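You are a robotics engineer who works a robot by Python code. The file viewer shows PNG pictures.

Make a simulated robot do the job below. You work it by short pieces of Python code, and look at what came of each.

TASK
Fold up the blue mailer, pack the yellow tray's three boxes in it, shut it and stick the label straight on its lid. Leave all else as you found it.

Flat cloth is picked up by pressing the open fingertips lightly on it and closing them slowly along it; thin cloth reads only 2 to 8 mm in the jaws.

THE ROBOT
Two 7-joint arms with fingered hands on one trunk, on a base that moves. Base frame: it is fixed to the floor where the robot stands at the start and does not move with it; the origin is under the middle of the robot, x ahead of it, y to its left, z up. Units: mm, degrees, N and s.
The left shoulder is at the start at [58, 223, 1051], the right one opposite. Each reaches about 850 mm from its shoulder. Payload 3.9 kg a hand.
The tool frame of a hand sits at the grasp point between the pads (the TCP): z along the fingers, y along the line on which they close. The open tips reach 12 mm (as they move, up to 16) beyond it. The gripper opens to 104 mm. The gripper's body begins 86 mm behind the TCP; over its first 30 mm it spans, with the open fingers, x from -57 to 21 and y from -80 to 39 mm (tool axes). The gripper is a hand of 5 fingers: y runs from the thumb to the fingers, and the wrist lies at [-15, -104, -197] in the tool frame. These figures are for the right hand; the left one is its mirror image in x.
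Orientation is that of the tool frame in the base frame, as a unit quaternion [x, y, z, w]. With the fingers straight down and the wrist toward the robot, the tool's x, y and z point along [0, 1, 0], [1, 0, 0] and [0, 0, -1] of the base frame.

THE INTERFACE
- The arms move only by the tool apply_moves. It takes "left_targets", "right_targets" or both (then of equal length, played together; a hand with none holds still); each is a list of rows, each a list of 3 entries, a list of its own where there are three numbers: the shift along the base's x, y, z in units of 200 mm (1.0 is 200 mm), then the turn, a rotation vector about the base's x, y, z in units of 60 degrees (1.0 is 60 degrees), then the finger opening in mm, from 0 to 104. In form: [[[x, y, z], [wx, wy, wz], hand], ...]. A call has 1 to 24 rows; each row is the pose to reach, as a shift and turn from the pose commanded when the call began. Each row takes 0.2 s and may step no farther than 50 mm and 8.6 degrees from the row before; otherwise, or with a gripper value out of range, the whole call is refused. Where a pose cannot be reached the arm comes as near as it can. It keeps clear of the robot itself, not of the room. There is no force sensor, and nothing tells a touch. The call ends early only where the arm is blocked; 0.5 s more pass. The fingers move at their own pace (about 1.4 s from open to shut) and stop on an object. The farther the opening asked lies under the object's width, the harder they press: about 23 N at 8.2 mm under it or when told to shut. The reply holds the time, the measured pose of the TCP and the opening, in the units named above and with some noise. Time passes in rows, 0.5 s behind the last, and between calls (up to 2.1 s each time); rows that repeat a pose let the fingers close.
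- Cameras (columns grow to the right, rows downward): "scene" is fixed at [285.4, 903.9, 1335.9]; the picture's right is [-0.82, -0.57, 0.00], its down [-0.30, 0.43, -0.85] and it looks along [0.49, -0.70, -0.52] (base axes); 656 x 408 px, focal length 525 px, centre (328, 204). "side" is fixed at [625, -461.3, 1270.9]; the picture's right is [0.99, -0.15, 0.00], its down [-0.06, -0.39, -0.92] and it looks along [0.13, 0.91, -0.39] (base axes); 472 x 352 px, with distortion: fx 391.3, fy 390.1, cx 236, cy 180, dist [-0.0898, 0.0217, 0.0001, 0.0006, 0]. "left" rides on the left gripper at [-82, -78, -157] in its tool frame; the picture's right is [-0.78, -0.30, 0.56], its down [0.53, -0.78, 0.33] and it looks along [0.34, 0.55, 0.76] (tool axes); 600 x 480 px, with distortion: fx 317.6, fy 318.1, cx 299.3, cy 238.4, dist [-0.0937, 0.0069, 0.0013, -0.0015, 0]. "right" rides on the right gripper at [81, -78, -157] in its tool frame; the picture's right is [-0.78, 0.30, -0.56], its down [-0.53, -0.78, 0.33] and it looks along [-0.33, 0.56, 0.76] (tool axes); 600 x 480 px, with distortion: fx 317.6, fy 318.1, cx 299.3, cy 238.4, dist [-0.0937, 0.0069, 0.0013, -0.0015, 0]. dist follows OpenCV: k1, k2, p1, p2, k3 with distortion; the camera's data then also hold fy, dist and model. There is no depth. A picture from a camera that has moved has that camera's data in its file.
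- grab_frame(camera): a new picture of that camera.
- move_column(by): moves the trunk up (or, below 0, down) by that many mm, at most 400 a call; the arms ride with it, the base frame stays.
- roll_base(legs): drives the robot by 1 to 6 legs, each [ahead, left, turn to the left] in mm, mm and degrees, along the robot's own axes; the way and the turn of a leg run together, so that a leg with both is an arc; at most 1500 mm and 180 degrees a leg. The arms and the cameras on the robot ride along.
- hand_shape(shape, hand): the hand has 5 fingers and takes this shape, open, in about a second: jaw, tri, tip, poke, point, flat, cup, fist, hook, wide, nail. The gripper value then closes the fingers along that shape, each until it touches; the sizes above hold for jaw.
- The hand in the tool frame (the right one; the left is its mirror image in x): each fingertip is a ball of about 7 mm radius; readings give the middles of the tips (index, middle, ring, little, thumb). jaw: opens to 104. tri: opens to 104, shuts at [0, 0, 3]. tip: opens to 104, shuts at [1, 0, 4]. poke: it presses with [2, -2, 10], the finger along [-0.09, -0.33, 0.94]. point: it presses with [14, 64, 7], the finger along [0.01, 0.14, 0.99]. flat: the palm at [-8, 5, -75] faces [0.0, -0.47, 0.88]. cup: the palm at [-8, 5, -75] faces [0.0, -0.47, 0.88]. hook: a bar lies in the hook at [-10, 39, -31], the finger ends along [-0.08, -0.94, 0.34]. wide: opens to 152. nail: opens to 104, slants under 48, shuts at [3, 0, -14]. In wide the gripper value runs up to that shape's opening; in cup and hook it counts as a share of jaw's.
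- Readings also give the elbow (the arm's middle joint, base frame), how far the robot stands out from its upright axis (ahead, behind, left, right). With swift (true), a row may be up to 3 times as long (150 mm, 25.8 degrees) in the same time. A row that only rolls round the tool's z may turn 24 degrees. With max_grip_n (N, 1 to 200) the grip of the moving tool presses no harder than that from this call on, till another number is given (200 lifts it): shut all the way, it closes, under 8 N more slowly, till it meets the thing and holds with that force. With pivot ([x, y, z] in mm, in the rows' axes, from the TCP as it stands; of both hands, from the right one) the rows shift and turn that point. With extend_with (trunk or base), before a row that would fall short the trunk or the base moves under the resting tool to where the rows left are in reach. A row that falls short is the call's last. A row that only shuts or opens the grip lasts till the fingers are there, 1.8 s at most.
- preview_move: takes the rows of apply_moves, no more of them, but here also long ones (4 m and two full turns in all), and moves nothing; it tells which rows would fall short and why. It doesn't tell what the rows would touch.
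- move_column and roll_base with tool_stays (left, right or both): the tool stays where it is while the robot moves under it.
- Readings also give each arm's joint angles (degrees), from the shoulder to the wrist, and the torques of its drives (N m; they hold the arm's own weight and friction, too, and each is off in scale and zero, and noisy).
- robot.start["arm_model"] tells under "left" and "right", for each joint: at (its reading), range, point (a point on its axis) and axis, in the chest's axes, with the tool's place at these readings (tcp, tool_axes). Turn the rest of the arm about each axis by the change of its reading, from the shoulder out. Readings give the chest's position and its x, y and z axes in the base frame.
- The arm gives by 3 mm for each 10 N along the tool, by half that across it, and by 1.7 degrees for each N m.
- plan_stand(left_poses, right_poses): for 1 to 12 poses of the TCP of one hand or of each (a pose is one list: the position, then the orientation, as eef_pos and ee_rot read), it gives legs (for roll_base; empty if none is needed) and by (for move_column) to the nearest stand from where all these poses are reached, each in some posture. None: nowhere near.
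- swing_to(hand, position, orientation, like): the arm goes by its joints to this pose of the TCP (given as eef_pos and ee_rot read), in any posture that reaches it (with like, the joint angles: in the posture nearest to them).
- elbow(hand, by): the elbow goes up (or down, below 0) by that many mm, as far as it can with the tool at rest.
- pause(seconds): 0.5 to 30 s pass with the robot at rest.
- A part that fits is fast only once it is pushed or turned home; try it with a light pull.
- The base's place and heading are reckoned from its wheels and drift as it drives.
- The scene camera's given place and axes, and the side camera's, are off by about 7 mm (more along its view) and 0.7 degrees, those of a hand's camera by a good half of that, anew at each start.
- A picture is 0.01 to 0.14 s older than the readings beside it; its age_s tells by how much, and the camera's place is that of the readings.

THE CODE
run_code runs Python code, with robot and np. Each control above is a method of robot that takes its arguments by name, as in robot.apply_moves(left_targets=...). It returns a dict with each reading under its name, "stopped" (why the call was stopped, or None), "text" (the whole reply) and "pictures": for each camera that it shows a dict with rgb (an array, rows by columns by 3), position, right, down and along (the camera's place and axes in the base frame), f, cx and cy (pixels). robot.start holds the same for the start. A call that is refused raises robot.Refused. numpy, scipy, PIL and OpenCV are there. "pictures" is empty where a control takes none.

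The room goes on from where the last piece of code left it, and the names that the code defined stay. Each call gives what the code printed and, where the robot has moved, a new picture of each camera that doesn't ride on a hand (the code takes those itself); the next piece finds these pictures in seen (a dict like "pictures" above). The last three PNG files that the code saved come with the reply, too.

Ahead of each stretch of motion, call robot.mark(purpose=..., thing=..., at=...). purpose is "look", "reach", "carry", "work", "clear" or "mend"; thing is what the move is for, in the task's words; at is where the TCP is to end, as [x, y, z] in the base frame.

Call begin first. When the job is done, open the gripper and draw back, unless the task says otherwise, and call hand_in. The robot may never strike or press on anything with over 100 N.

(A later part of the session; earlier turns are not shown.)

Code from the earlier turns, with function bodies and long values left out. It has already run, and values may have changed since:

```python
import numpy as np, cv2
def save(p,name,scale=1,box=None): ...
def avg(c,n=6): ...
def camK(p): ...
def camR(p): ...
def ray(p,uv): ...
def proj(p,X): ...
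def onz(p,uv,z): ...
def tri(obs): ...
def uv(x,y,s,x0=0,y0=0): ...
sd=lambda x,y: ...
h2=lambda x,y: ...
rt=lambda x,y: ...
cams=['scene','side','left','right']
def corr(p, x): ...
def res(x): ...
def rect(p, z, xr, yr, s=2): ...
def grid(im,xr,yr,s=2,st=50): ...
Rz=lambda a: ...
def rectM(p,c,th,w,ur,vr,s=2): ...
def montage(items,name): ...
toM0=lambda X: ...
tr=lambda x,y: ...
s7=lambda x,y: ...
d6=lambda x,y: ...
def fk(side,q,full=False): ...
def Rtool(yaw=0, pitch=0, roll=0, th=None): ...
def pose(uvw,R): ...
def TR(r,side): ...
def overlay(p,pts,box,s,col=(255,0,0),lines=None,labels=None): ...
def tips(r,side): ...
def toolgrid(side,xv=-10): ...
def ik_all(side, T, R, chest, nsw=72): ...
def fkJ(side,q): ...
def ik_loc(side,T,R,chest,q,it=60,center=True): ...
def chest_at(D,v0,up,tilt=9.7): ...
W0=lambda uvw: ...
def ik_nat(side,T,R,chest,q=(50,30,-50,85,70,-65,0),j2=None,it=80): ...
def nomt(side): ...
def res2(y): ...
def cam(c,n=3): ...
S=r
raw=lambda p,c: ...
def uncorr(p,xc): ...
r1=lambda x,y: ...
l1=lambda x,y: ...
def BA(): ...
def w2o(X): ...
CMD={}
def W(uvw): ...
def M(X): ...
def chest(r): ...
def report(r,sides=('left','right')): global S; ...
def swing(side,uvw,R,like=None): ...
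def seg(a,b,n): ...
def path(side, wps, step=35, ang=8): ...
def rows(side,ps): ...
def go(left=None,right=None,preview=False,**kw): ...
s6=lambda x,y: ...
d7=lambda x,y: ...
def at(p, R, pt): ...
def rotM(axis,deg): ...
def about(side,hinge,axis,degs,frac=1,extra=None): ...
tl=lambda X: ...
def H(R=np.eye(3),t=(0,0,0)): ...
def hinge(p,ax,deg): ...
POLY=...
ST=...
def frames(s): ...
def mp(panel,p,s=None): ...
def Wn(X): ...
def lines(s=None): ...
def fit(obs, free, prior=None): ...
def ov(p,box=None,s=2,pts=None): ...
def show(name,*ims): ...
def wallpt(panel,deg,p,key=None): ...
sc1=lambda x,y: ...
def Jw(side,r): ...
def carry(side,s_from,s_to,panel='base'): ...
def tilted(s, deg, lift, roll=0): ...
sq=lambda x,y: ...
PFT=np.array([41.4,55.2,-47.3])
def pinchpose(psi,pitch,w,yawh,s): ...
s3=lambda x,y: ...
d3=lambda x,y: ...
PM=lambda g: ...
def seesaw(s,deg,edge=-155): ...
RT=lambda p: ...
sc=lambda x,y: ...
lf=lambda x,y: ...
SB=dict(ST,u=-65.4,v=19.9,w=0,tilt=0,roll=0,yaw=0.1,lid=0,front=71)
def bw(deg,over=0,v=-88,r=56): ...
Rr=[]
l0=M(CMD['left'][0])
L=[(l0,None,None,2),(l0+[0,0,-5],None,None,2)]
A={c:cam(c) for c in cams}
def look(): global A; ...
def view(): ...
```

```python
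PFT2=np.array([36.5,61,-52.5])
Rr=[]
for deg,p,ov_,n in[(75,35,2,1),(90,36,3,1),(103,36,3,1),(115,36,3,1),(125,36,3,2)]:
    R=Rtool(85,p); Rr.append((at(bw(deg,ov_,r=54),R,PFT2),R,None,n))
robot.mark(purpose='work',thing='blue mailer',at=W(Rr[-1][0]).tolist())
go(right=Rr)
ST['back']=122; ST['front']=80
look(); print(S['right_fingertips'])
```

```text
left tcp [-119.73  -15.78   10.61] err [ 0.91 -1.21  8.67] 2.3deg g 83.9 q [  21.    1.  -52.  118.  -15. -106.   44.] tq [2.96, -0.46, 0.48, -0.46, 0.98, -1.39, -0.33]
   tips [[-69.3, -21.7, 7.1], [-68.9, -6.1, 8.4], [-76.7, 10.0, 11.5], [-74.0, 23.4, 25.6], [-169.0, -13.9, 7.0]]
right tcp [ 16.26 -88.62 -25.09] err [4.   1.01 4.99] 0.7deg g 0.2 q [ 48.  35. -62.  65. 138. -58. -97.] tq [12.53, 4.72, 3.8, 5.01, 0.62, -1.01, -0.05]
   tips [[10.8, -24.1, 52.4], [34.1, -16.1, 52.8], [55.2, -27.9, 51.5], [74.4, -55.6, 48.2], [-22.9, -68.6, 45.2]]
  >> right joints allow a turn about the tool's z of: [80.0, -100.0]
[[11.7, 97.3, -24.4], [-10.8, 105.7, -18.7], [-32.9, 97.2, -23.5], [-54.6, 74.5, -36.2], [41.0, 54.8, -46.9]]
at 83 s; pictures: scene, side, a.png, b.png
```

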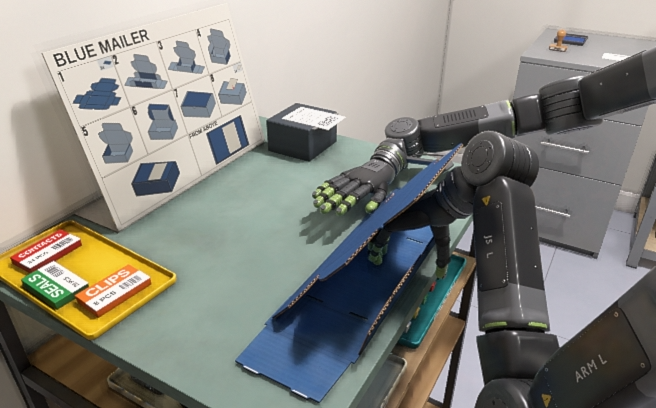

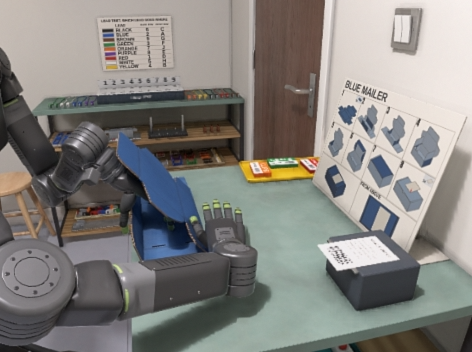

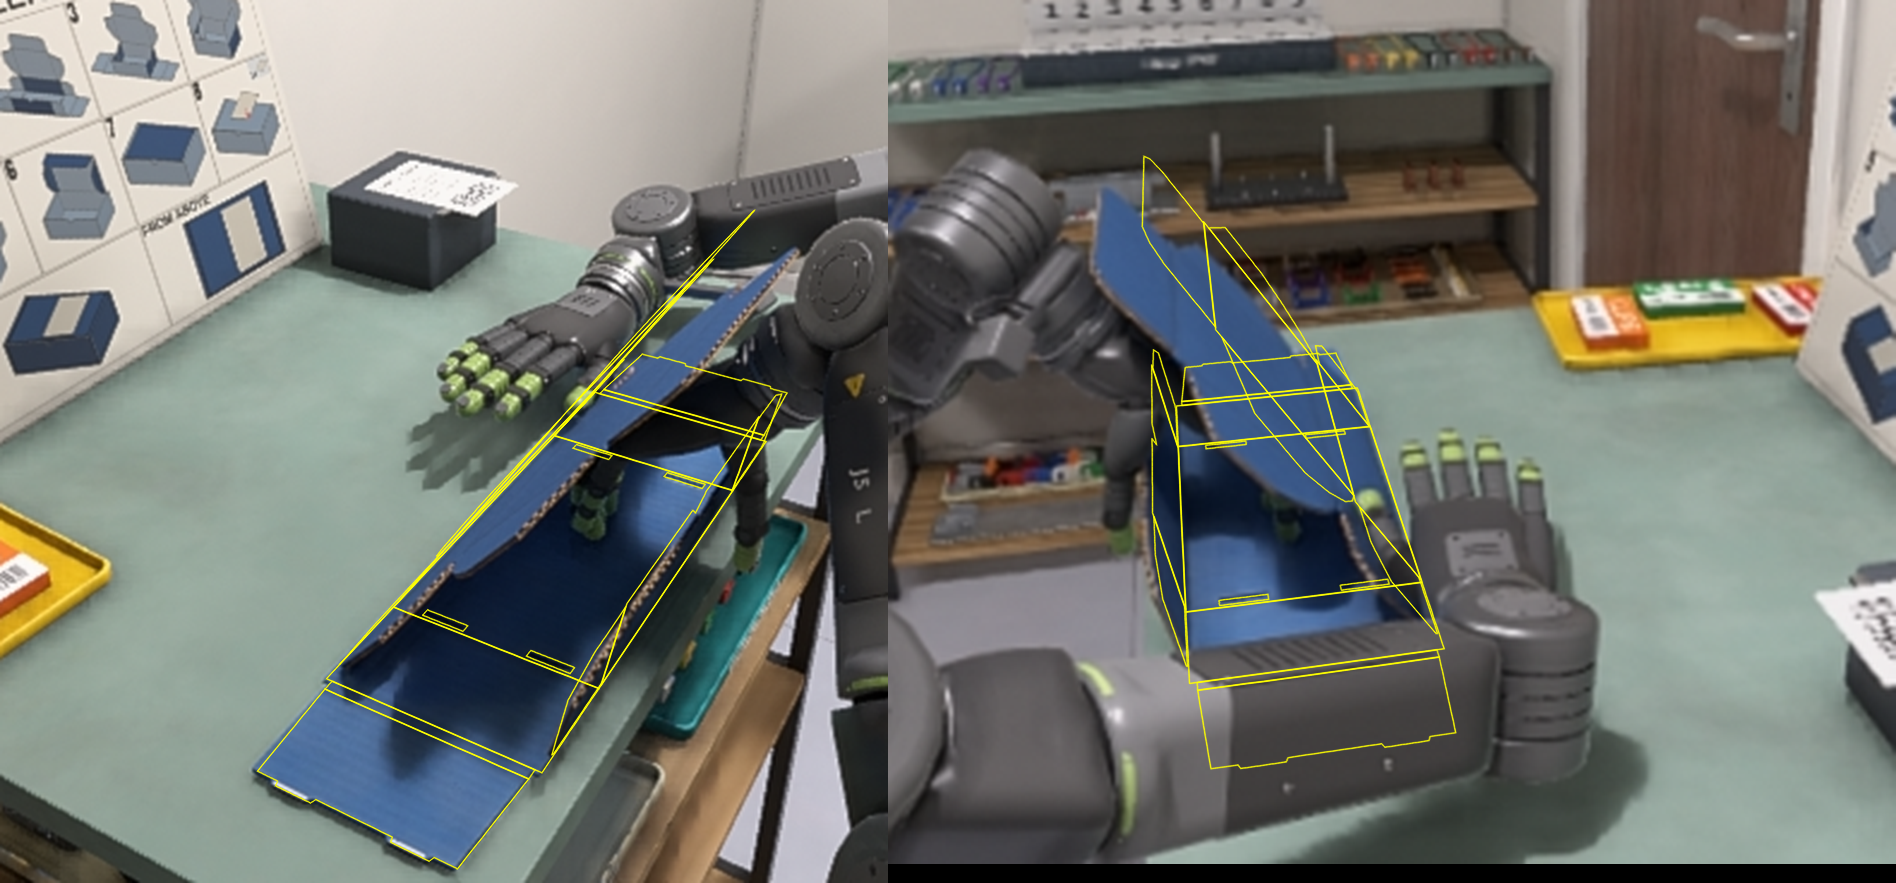

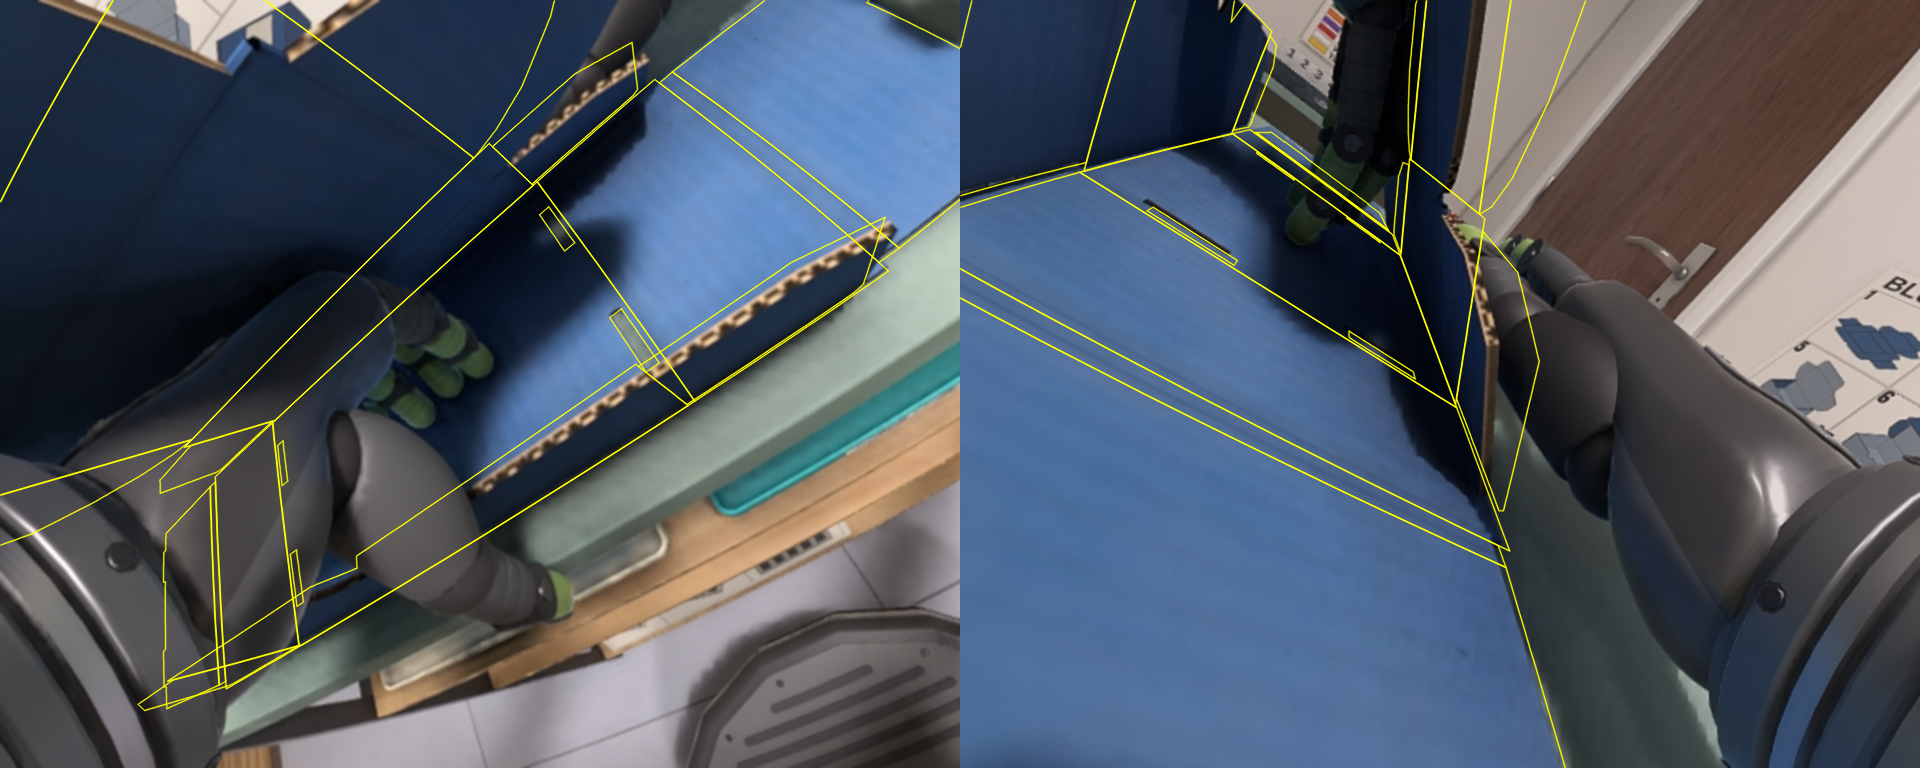

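```python
FT=np.array([[11.7,97.3,-24.4],[-10.8,105.7,-18.7],[-32.9,97.2,-23.5],[-54.6,74.5,-36.2],[41.4,55.2,-47.3]])
robot.pause(seconds=6)
R=Rtool(85,35)
Rr=[(at([5,-68,54],R,PFT),R,None,1),(at([44,-72,45],R,PFT),R,None,2),(at([58,-128,50],R,FT[0]),R,None,3)]
robot.mark(purpose='reach',thing='blue mailer',at=W(Rr[-1][0]).tolist())
go(right=Rr)
ST['back']=62; ST['front']=78
look()
```

```text
left tcp [-119.79  -15.27   10.41] err [ 0.85 -0.7   8.47] 2.3deg g 82.1 q [  21.    1.  -52.  118.  -15. -106.   44.] tq [3.84, -1.45, 0.21, -0.61, 1.04, -1.56, -0.33]
   tips [[-69.7, -22.8, 7.3], [-69.0, -5.5, 8.2], [-76.8, 10.6, 11.3], [-75.0, 25.5, 25.1], [-169.0, -13.5, 6.8]]
right tcp [  60.7  -193.39  -25.39] err [-3.23  1.09  0.4 ] 0.3deg g 0.2 q [  56.   31.  -59.   36.  138.  -79. -107.] tq [17.13, 4.64, 4.32, 4.18, 0.98, -0.33, 0.11]
   tips [[54.2, -127.1, 50.5], [77.5, -118.9, 50.8], [98.7, -130.4, 49.9], [118.2, -158.1, 47.4], [22.7, -171.2, 45.1]]
  >> right joints allow a turn about the tool's z of: [70.0, -10.0]
at 91 s; pictures: scene, side, a.png, b.png
```

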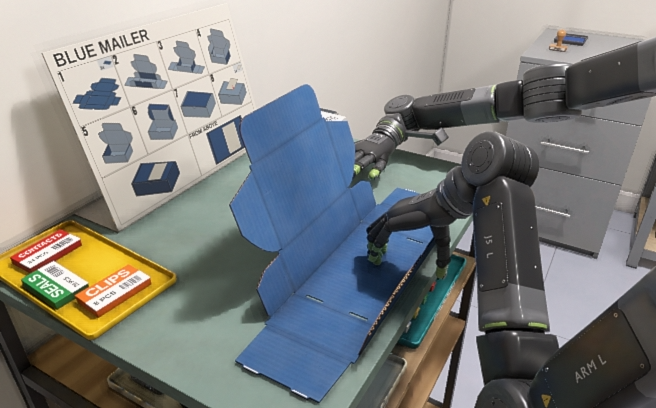

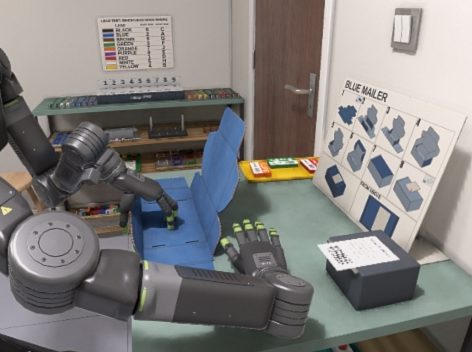

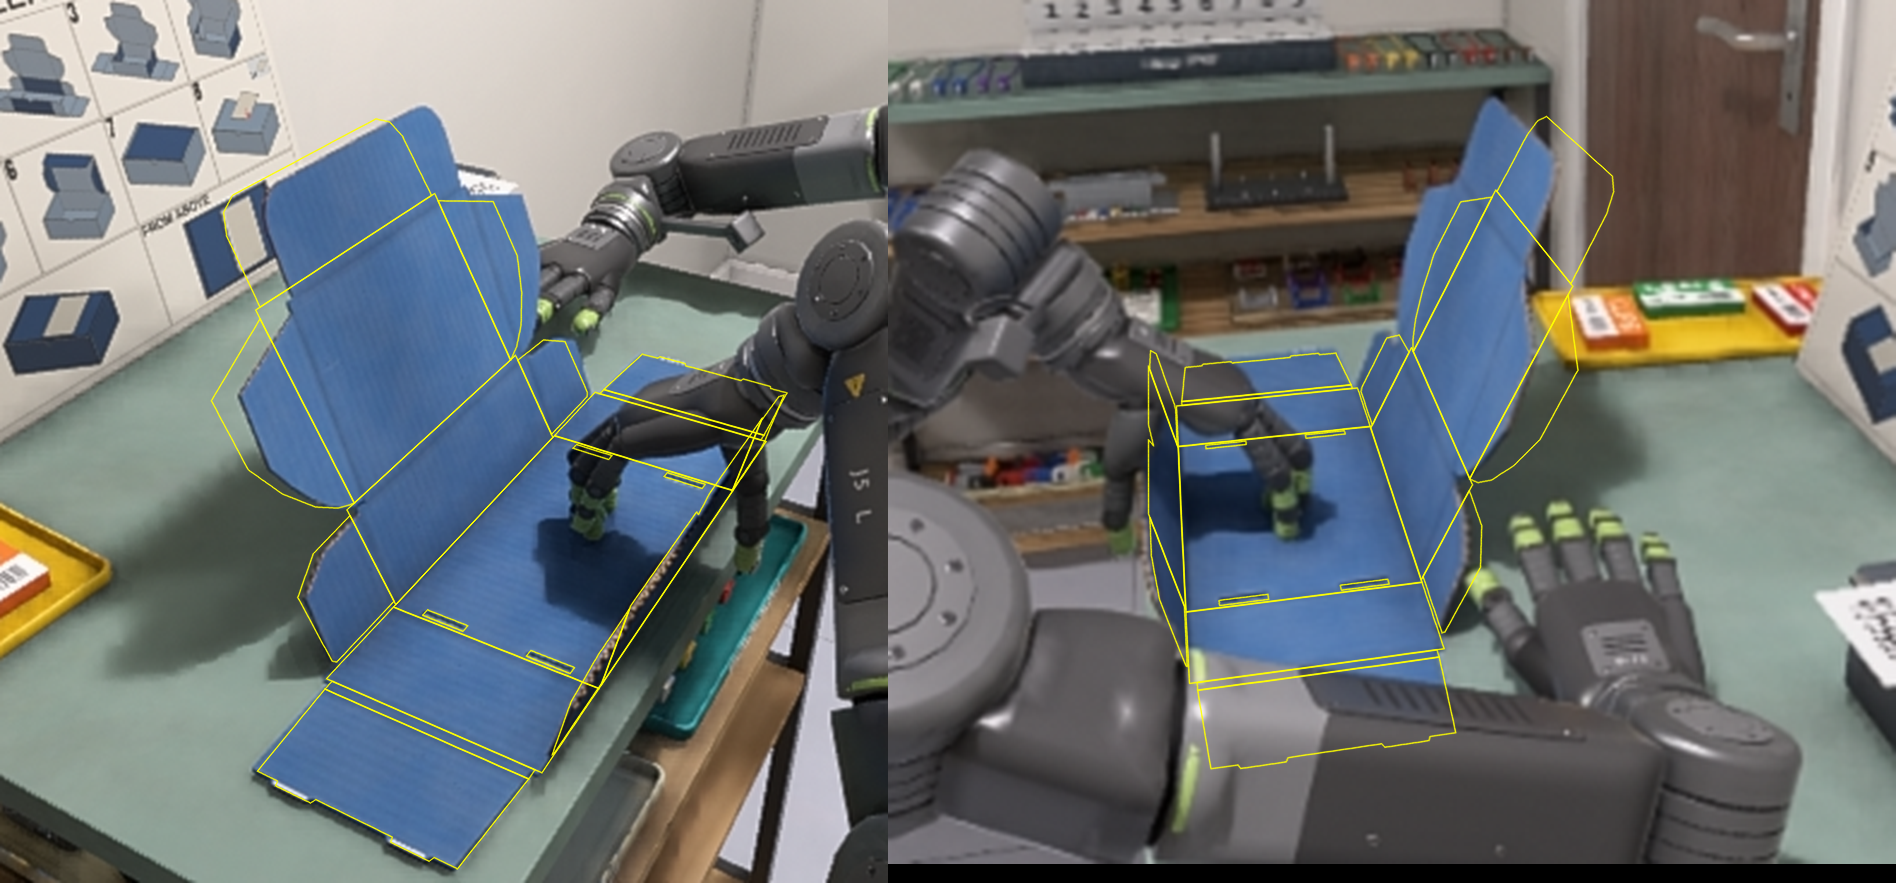

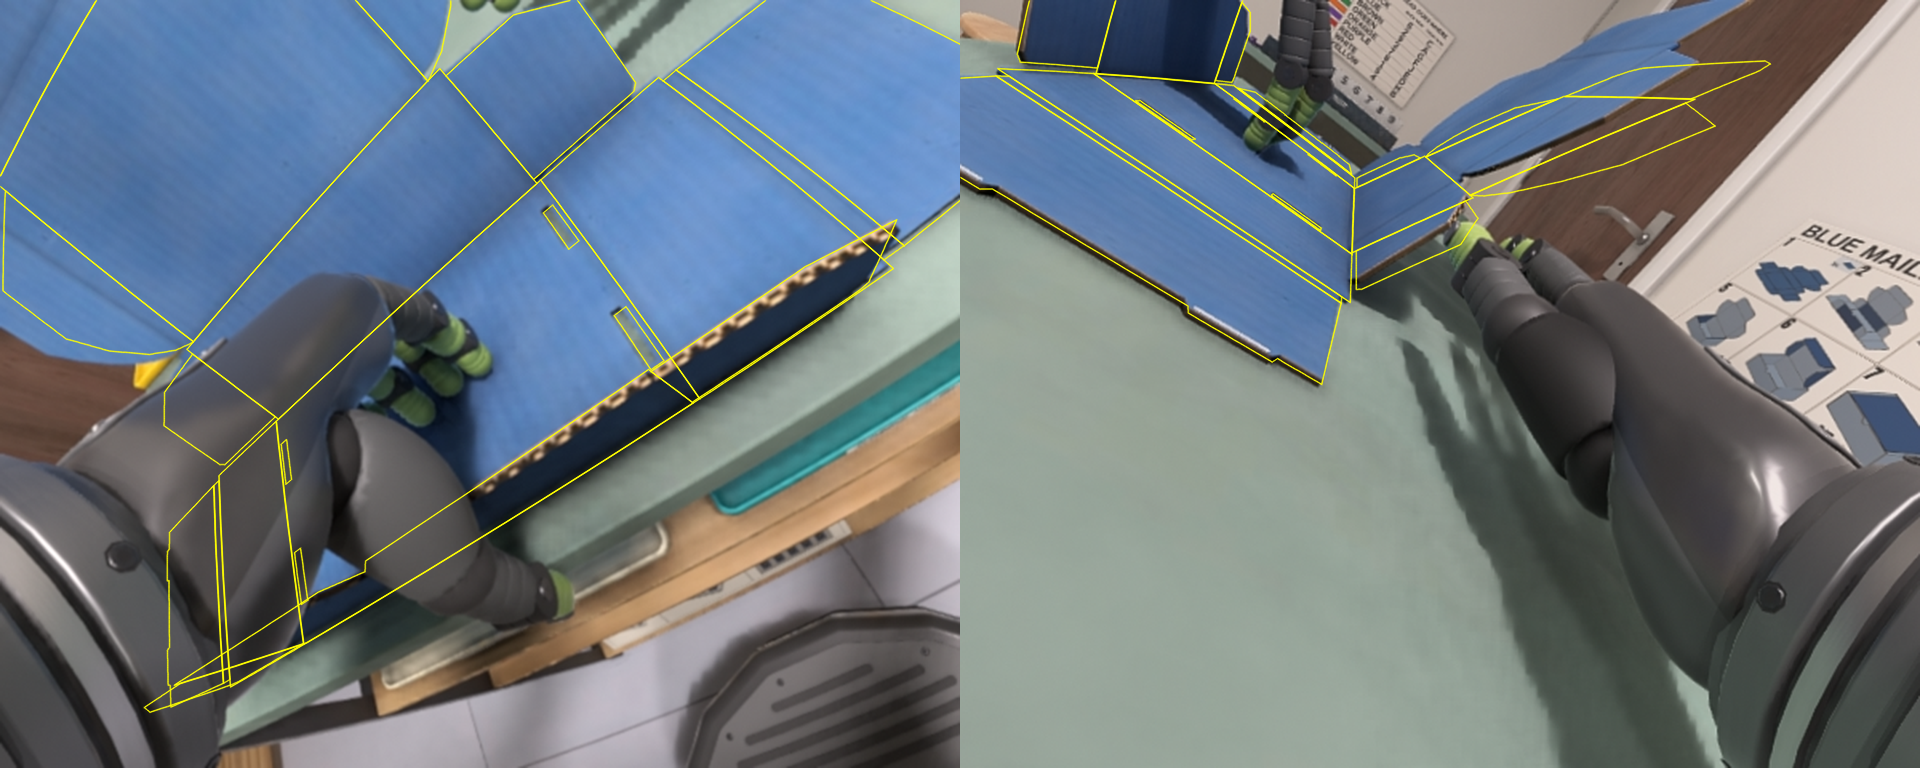

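```python
save(A['scene'],'a.png',4,(180,60,480,408)); save(A['side'],'b.png',6,(100,90,300,300)); save(A['right'],'c.png',2.5)
```

```text
at 91 s; pictures: a.png, b.png, c.png
```

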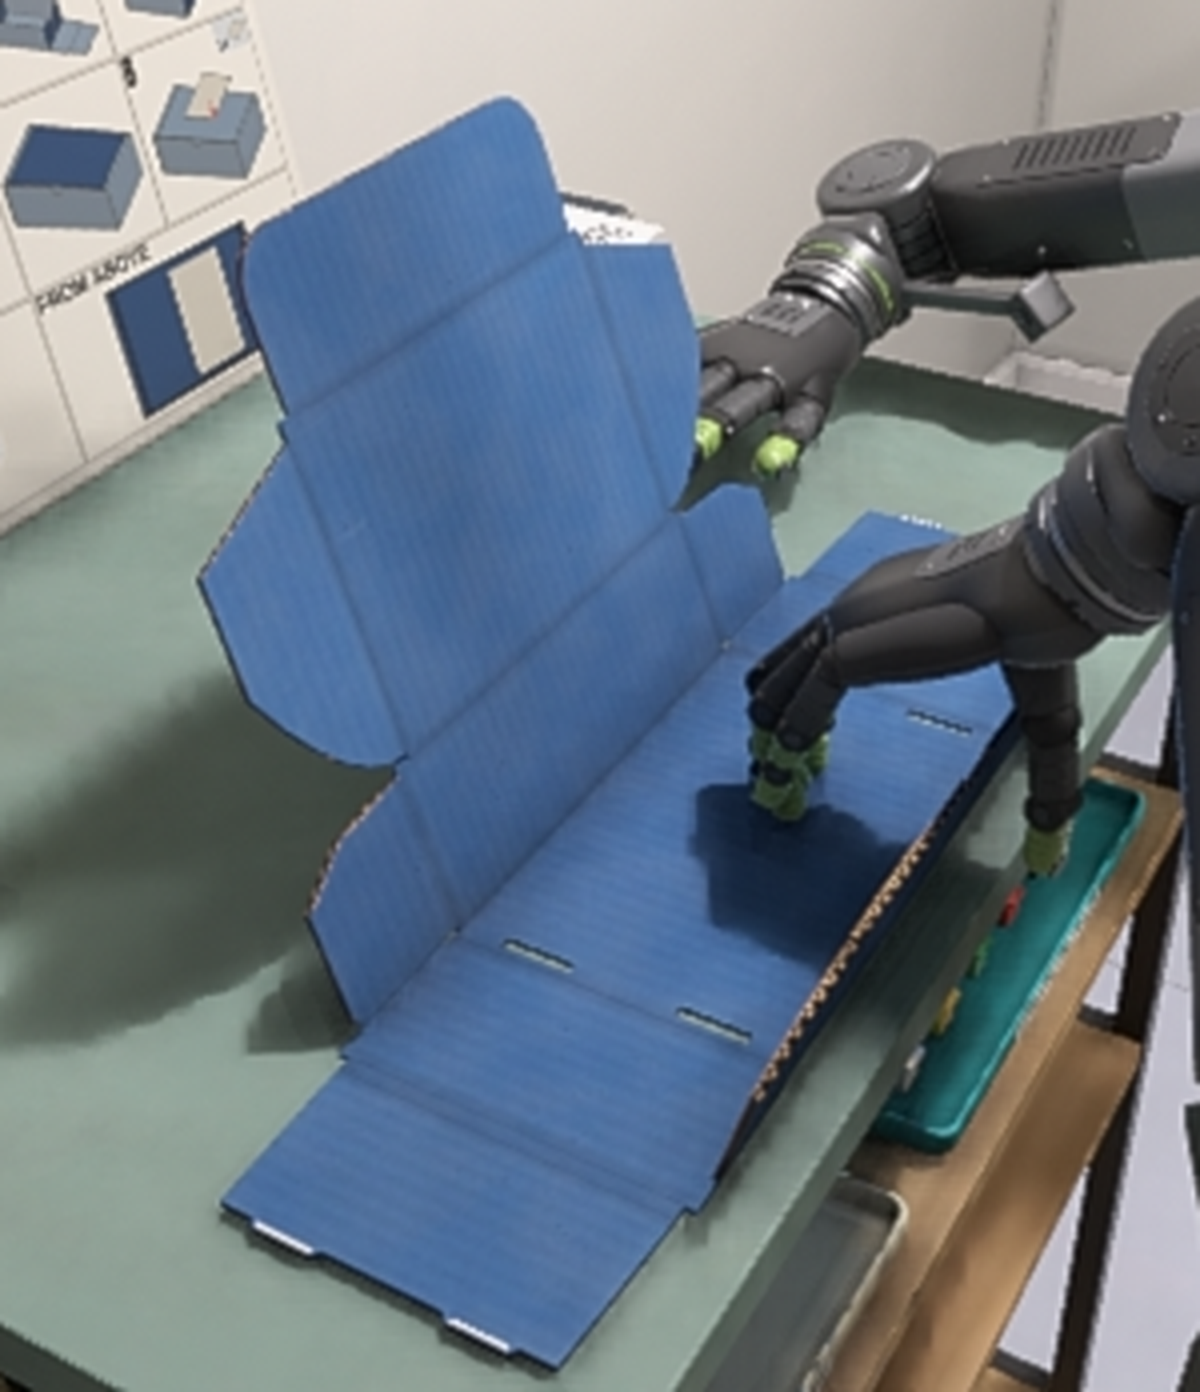

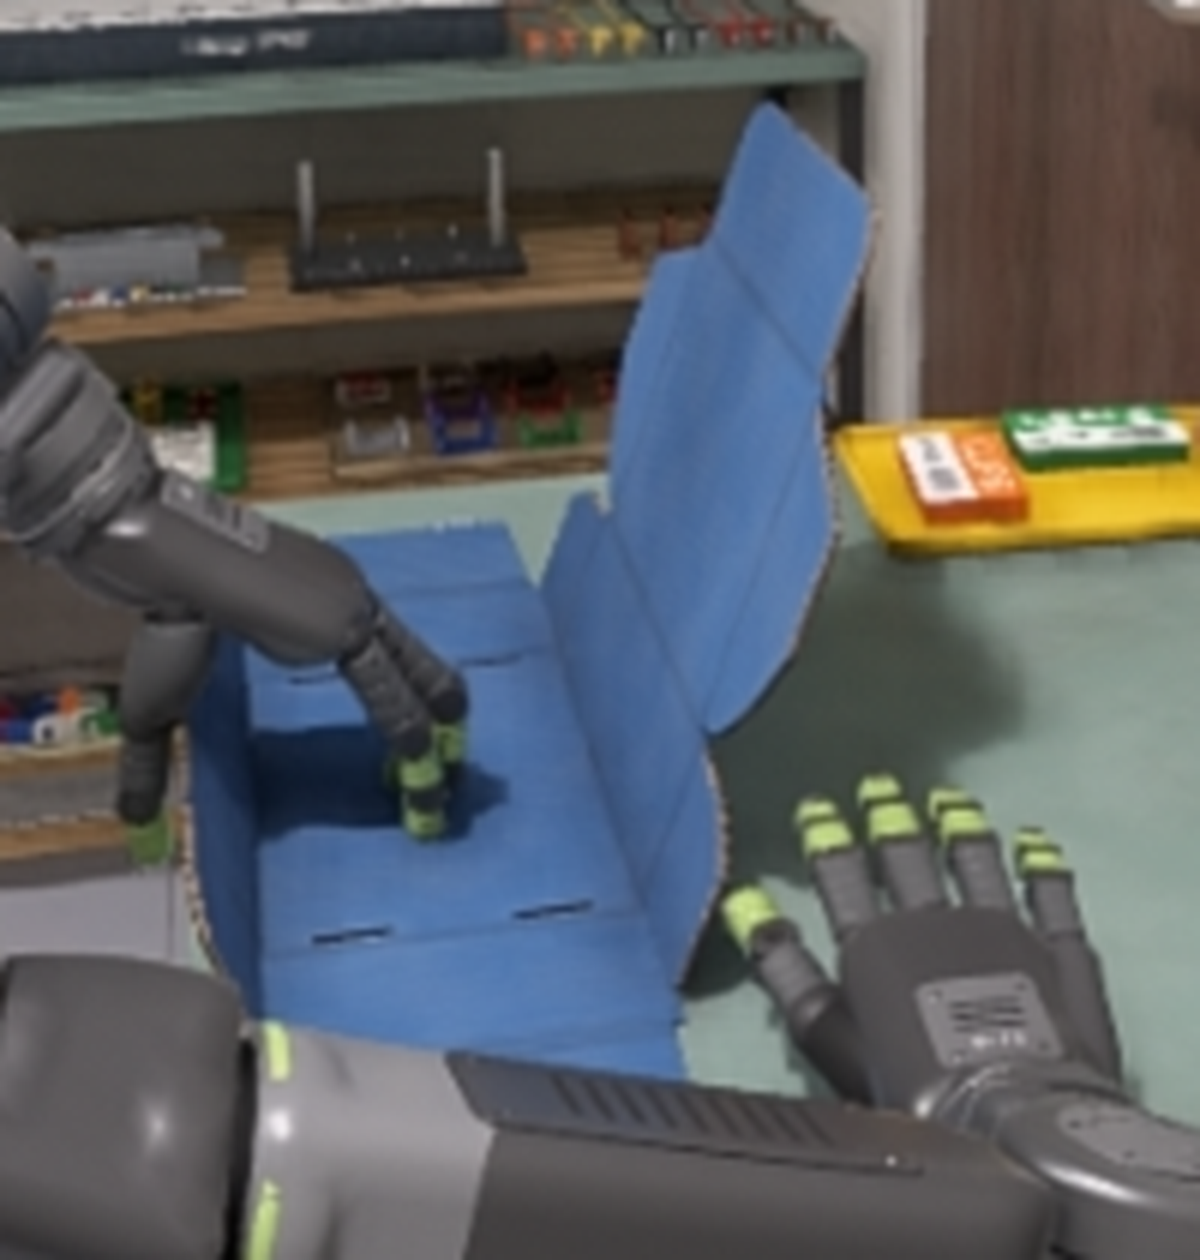

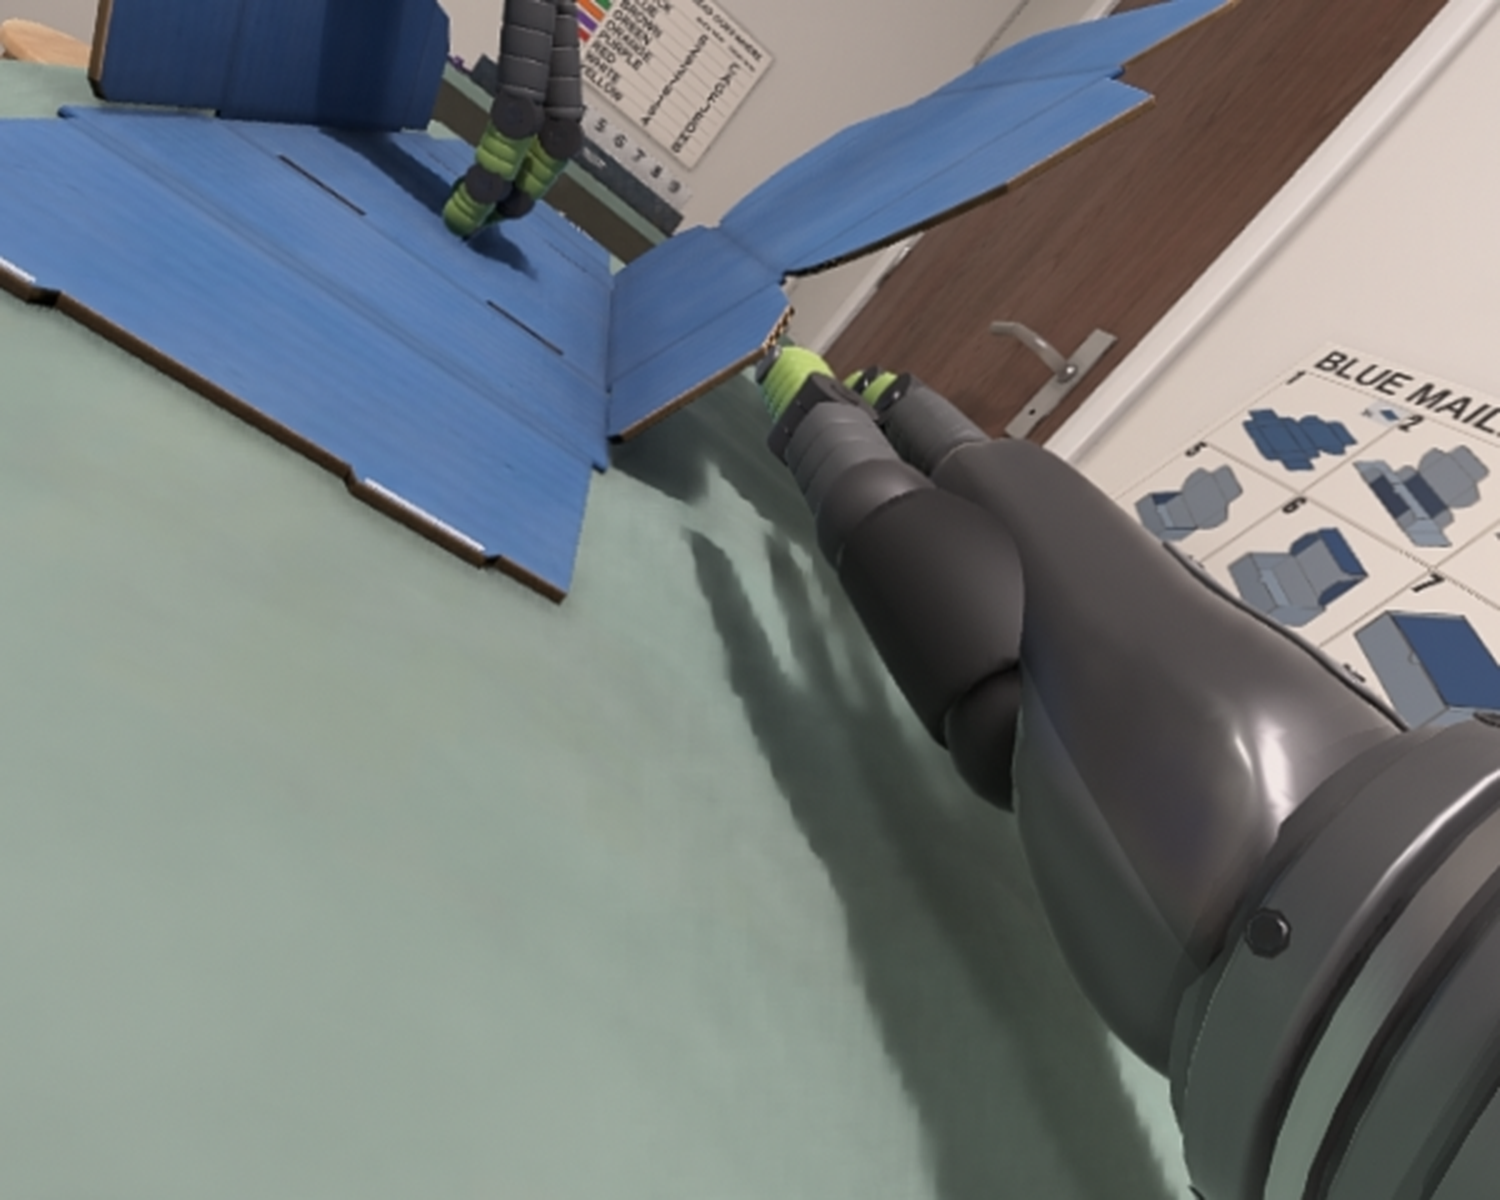

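```python
P=A['scene'];Sd=A['side'];Rc=A['right']
sc=lambda x,y:np.array(uv(x,y,4,180,60)); sd=lambda x,y:np.array(uv(x,y,6,100,90))
obs=[(P,sc(457,932),'base',(68,105.7)),(P,sc(724,646),'base',(68,-105.7)),(P,sc(538,955),'base',(35,101.7)),(P,sc(714,1025),'base',(-35,101.7)),(P,sc(939,721),'base',(-35,-101.7)),
(Sd,sd(351,936),'base',(-35,-101.7)),(Sd,sd(553,910),'base',(35,-101.7)),(P,sc(222,1205),'base',(60,248)),(P,sc(557,1364),'base',(-60,248)),(Rc,lf(566,597),'base',(60,-248)),(Rc,lf(606,468),'base',(68,-176)),
(P,sc(405,759),'back',(135.5,97)),(P,sc(672,511),'back',(135.5,-97)),(Sd,sd(706,731),'back',(135.5,-97)),(Rc,lf(783,274),'back',(135.5,-97)),
(P,sc(284,421),'lid',(264,95)),(P,sc(572,233),'lid',(264,-95)),(Rc,lf(1122,68),'lid',(264,-95))]
fit(obs,['u','v','yaw','back','lid'])
def earpt(name,th,phi,a,d,off=9.5):
    sg=1 if name[3]=='L' else -1; su=1 if name[4]=='B' else -1
    return mp(name,(su*(68+a),sg*(104.5+d),-off),dict(ST,**{name:phi,('back' if su>0 else 'front'):th}))
def earw(name,th,phi,w,d,off=9.5):
    p0=earpt(name,th,phi,0,d,off); p1=earpt(name,th,phi,1,d,off); return p0+(p1-p0)*(w-p0[2])/(p1[2]-p0[2])
Rr=[]
for th,phi,d,f,yaw in[(72,5,45,0,85),(76,35,47,0,85),(78,65,52,0,83),(74,92,42,1,78),(69,118,44,1,69),(64,142,44,1,61)]:
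    R=Rtool(yaw,34); p=earw('earRB',th,phi,44,d); T=at(p,R,FT[f]); Rr.append((T,R,None,1))
    print(phi,(M(FT@R.T+W(T))-[ST['u'],ST['v'],0]).round().tolist())
go(right=Rr,preview=True)
```

```text
{'u': -65.1, 'v': 21.0, 'yaw': -0.0, 'back': 70.9, 'lid': -0.9} res [[-0.6, -0.5], [-0.7, 0.5], [0.1, -0.1], [-0.1, -0.2], [0.0, 0.2], [0.3, 0.2], [0.1, 0.4], [0.5, 0.2], [-0.1, 1.4], [-1.0, -0.3], [1.2, 1.0], [1.0, -0.4], [-0.7, 1.6], [-0.8, -0.4], [-0.0, 0.5], [0.3, 0.3], [0.7, -0.8], [0.1, 0.4]]
5 [[88.0, -150.0, 44.0], [111.0, -142.0, 44.0], [132.0, -154.0, 43.0], [152.0, -181.0, 41.0], [54.0, -195.0, 39.0]]
35 [[59.0, -149.0, 44.0], [82.0, -140.0, 44.0], [104.0, -152.0, 43.0], [123.0, -180.0, 41.0], [25.0, -193.0, 39.0]]
65 [[33.0, -135.0, 44.0], [57.0, -128.0, 44.0], [77.0, -140.0, 43.0], [96.0, -169.0, 41.0], [-2.0, -179.0, 39.0]]
92 [[12.0, -118.0, 44.0], [37.0, -113.0, 44.0], [56.0, -127.0, 43.0], [72.0, -157.0, 41.0], [-27.0, -158.0, 39.0]]
118 [[14.0, -94.0, 44.0], [38.0, -92.0, 44.0], [56.0, -109.0, 43.0], [67.0, -141.0, 41.0], [-31.0, -128.0, 39.0]]
142 [[26.0, -74.0, 44.0], [51.0, -76.0, 44.0], [66.0, -95.0, 43.0], [72.0, -128.0, 41.0], [-23.0, -101.0, 39.0]]
7 rows: every row is in reach
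right fingertips at the last pose, as now bent (base frame): [[632.0, 267.0, 867.0], [657.0, 268.0, 867.0], [673.0, 250.0, 866.0], [683.0, 218.0, 864.0], [587.0, 237.0, 862.0]]
at 91 s; pictures: scene, side
```

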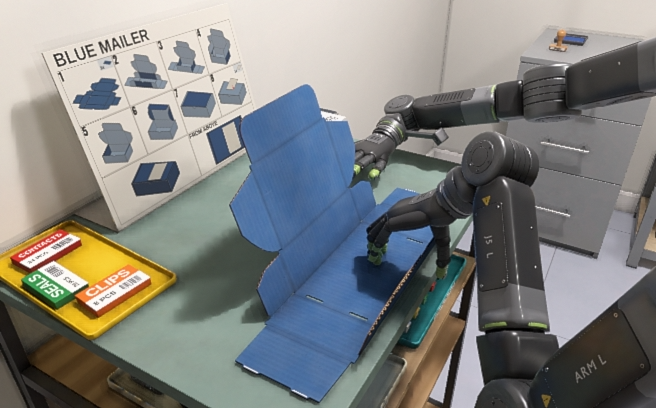

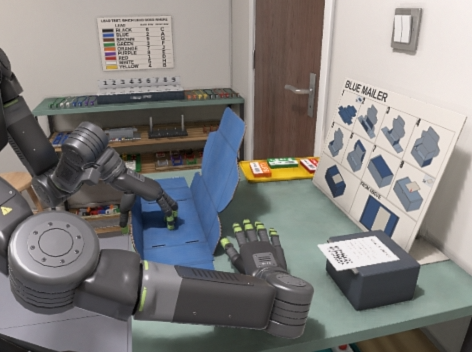

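```python
R=Rtool(62,34); Rr[-1]=(at(earw('earRB',65,138,44,44),R,FT[1]),R,None,1)
robot.mark(purpose='work',thing='blue mailer',at=W(Rr[-1][0]).tolist())
go(right=Rr)
ST.update(earRB=135,back=65)
look()
```

```text
left tcp [-121.52  -15.52   10.71] err [-0.88 -0.96  8.77] 2.1deg g 86.8 q [  21.    1.  -52.  118.  -15. -106.   44.] tq [4.25, -1.07, 1.0, -0.22, 0.81, -0.94, -0.24]
   tips [[-70.2, -23.2, 7.6], [-69.5, -5.6, 8.2], [-67.9, 9.9, 10.8], [-67.8, 24.8, 29.4], [-173.5, -14.3, 7.2]]
right tcp [ -63.06 -119.58  -31.59] err [-0.42  0.66 -0.98] 0.3deg g 0.2 q [ 32.  56. -62. 102. 138. -18. -91.] tq [10.14, 6.47, 5.28, 4.64, 0.35, 0.01, 0.21]
   tips [[-43.6, -56.3, 43.8], [-16.9, -56.3, 44.7], [-2.7, -75.7, 42.6], [4.4, -108.7, 40.4], [-88.6, -83.3, 38.7]]
  >> right joints allow a turn about the tool's z of: [60.0, -250.0]
at 94 s; pictures: scene, side, a.png, b.png
```

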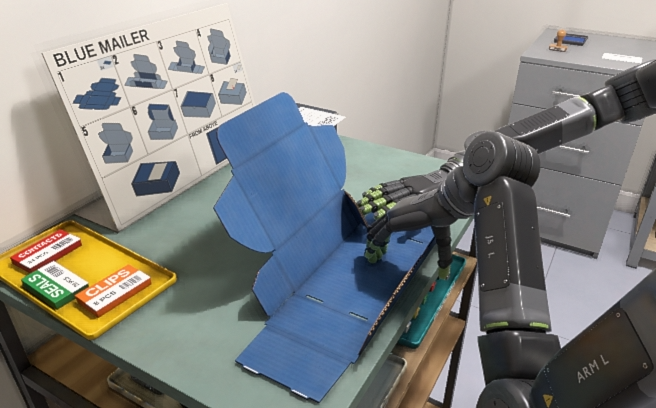

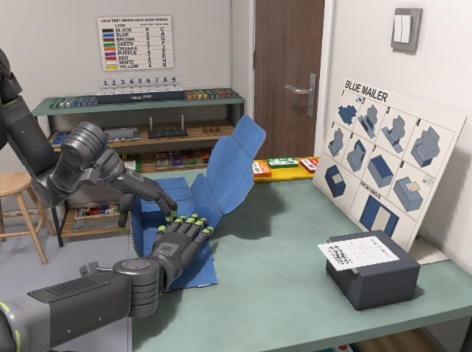

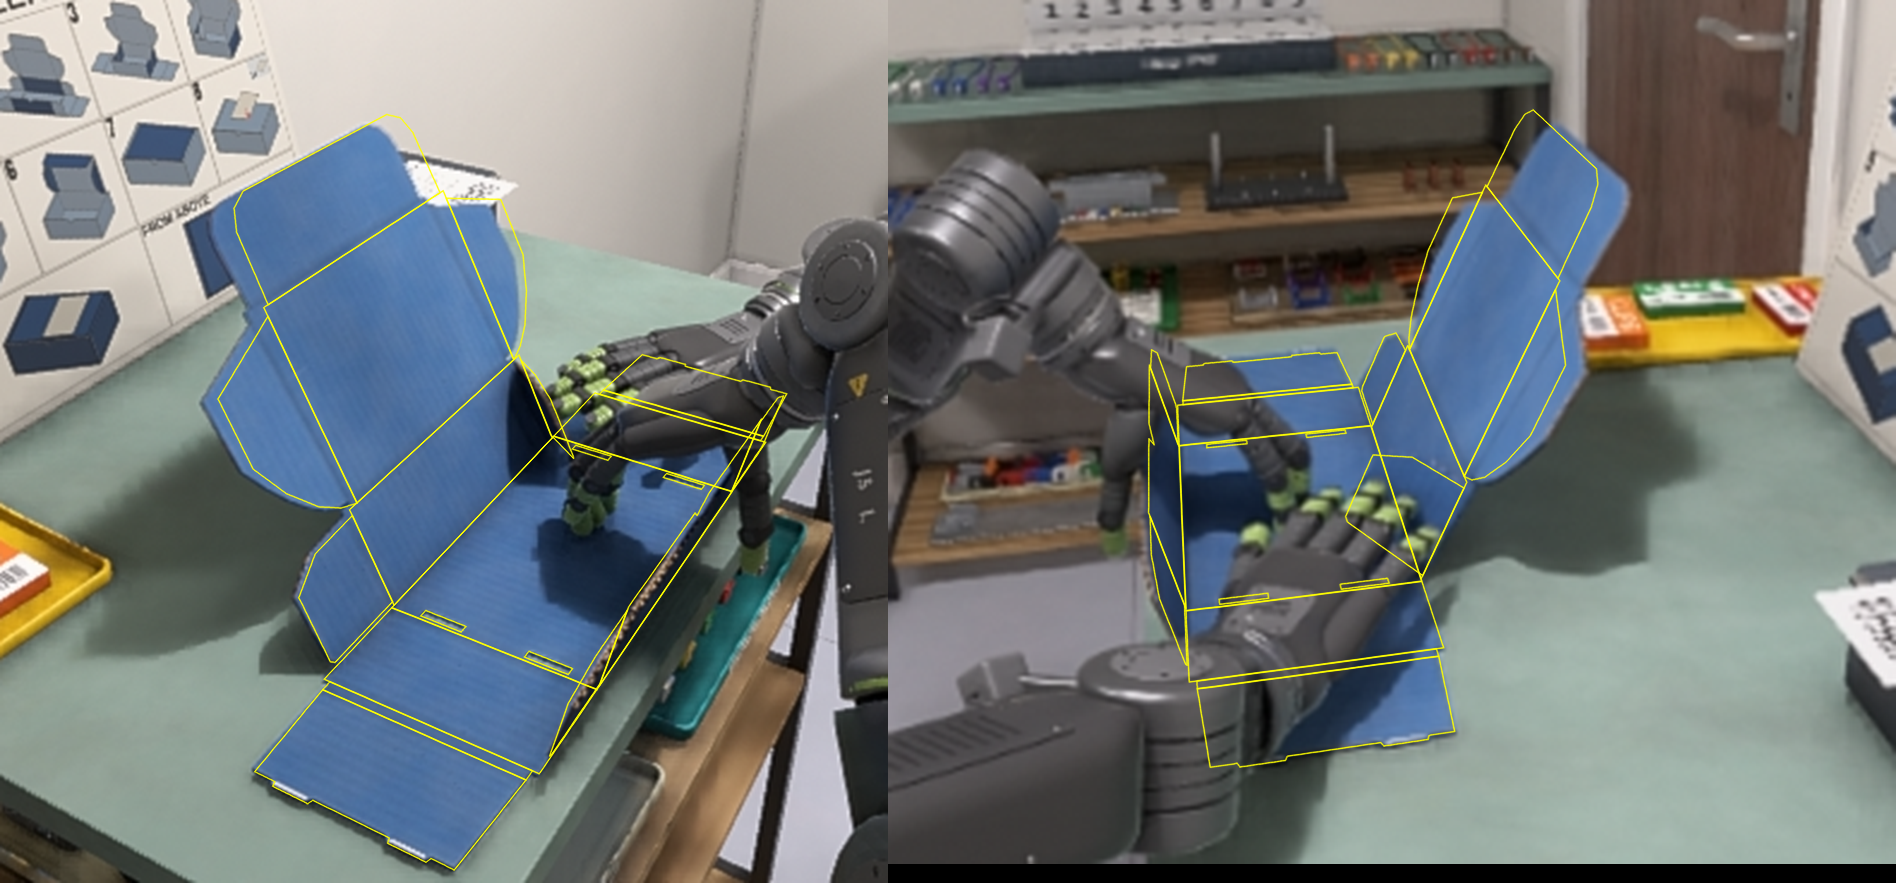

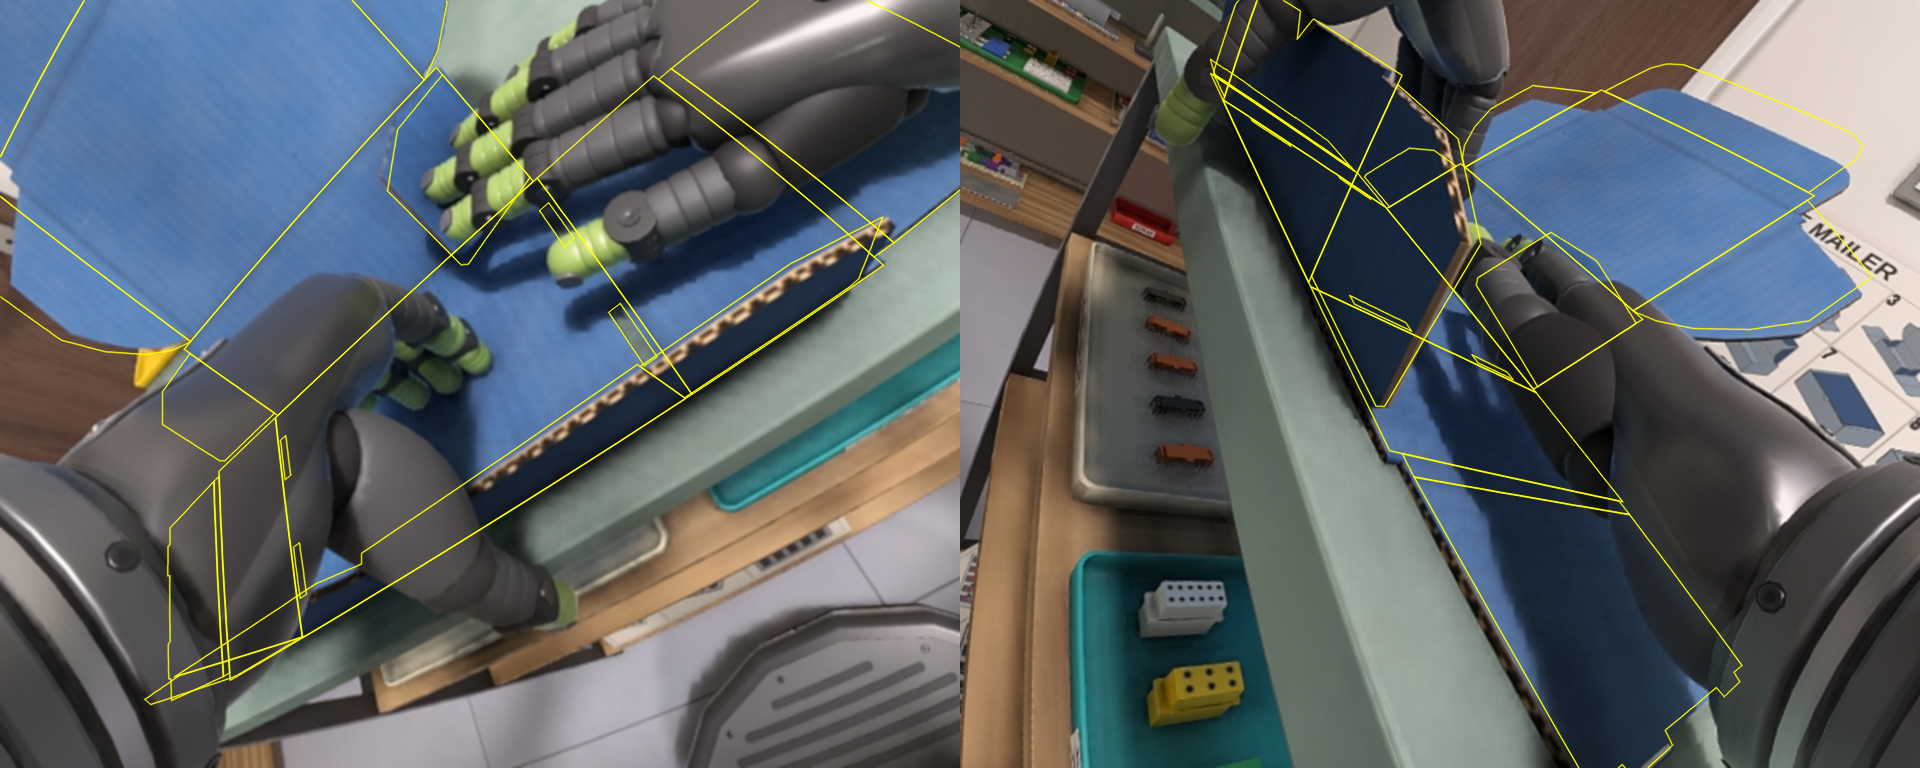

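```python
def bl(p): return np.array(p,float)+[ST['u'],ST['v'],0]
Rr=[]
def add(p,yaw,f,n=1,pitch=34):
    R=Rtool(yaw,pitch); T=at(p,R,FT[f]); Rr.append((T,R,None,n)); print((M(FT@R.T+W(T))-[ST['u'],ST['v'],0]).round().tolist())
add(bl([20,-125,44]),72,1,2); add(bl([-35,-180,44]),76,1,2); add(bl([-105,-180,43]),77,1,2); add(bl([-120,-152,42]),78,1,1)
for th,phi,d,f,yaw in[(80,8,46,2,80),(84,35,48,2,84),(85,62,54,2,90),(82,88,45,1,94),(79,112,50,1,96),(78,136,42,0,96)]:
    add(earw('earRF',th,phi,42,d),yaw,f)
go(right=Rr,preview=True)
```

```text
[[-5.0, -128.0, 44.0], [20.0, -125.0, 44.0], [38.0, -141.0, 43.0], [51.0, -172.0, 41.0], [-48.0, -164.0, 39.0]]
[[-59.0, -184.0, 44.0], [-35.0, -180.0, 44.0], [-16.0, -195.0, 43.0], [-1.0, -225.0, 41.0], [-100.0, -224.0, 39.0]]
[[-129.0, -185.0, 43.0], [-105.0, -180.0, 43.0], [-86.0, -194.0, 42.0], [-70.0, -225.0, 40.0], [-169.0, -225.0, 38.0]]
[[-144.0, -157.0, 42.0], [-120.0, -152.0, 42.0], [-100.0, -166.0, 41.0], [-85.0, -196.0, 39.0], [-183.0, -198.0, 37.0]]
[[-123.0, -144.0, 43.0], [-99.0, -138.0, 43.0], [-79.0, -151.0, 42.0], [-62.0, -181.0, 40.0], [-160.0, -186.0, 38.0]]
[[-97.0, -145.0, 43.0], [-74.0, -137.0, 43.0], [-53.0, -149.0, 42.0], [-34.0, -177.0, 40.0], [-132.0, -189.0, 38.0]]
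[[-73.0, -139.0, 43.0], [-51.0, -128.0, 43.0], [-28.0, -138.0, 42.0], [-7.0, -164.0, 40.0], [-103.0, -186.0, 38.0]]
[[-51.0, -127.0, 42.0], [-29.0, -116.0, 42.0], [-6.0, -124.0, 41.0], [17.0, -148.0, 39.0], [-77.0, -177.0, 37.0]]
[[-47.0, -107.0, 42.0], [-25.0, -95.0, 42.0], [-2.0, -102.0, 41.0], [22.0, -125.0, 39.0], [-71.0, -158.0, 37.0]]
[[-40.0, -81.0, 42.0], [-19.0, -68.0, 42.0], [4.0, -76.0, 41.0], [28.0, -99.0, 39.0], [-65.0, -131.0, 37.0]]
13 rows: every row is in reach
right fingertips at the last pose, as now bent (base frame): [[567.0, 254.0, 864.0], [587.0, 270.0, 866.0], [610.0, 263.0, 864.0], [637.0, 243.0, 862.0], [548.0, 204.0, 860.0]]
at 94 s; pictures: scene, side
```

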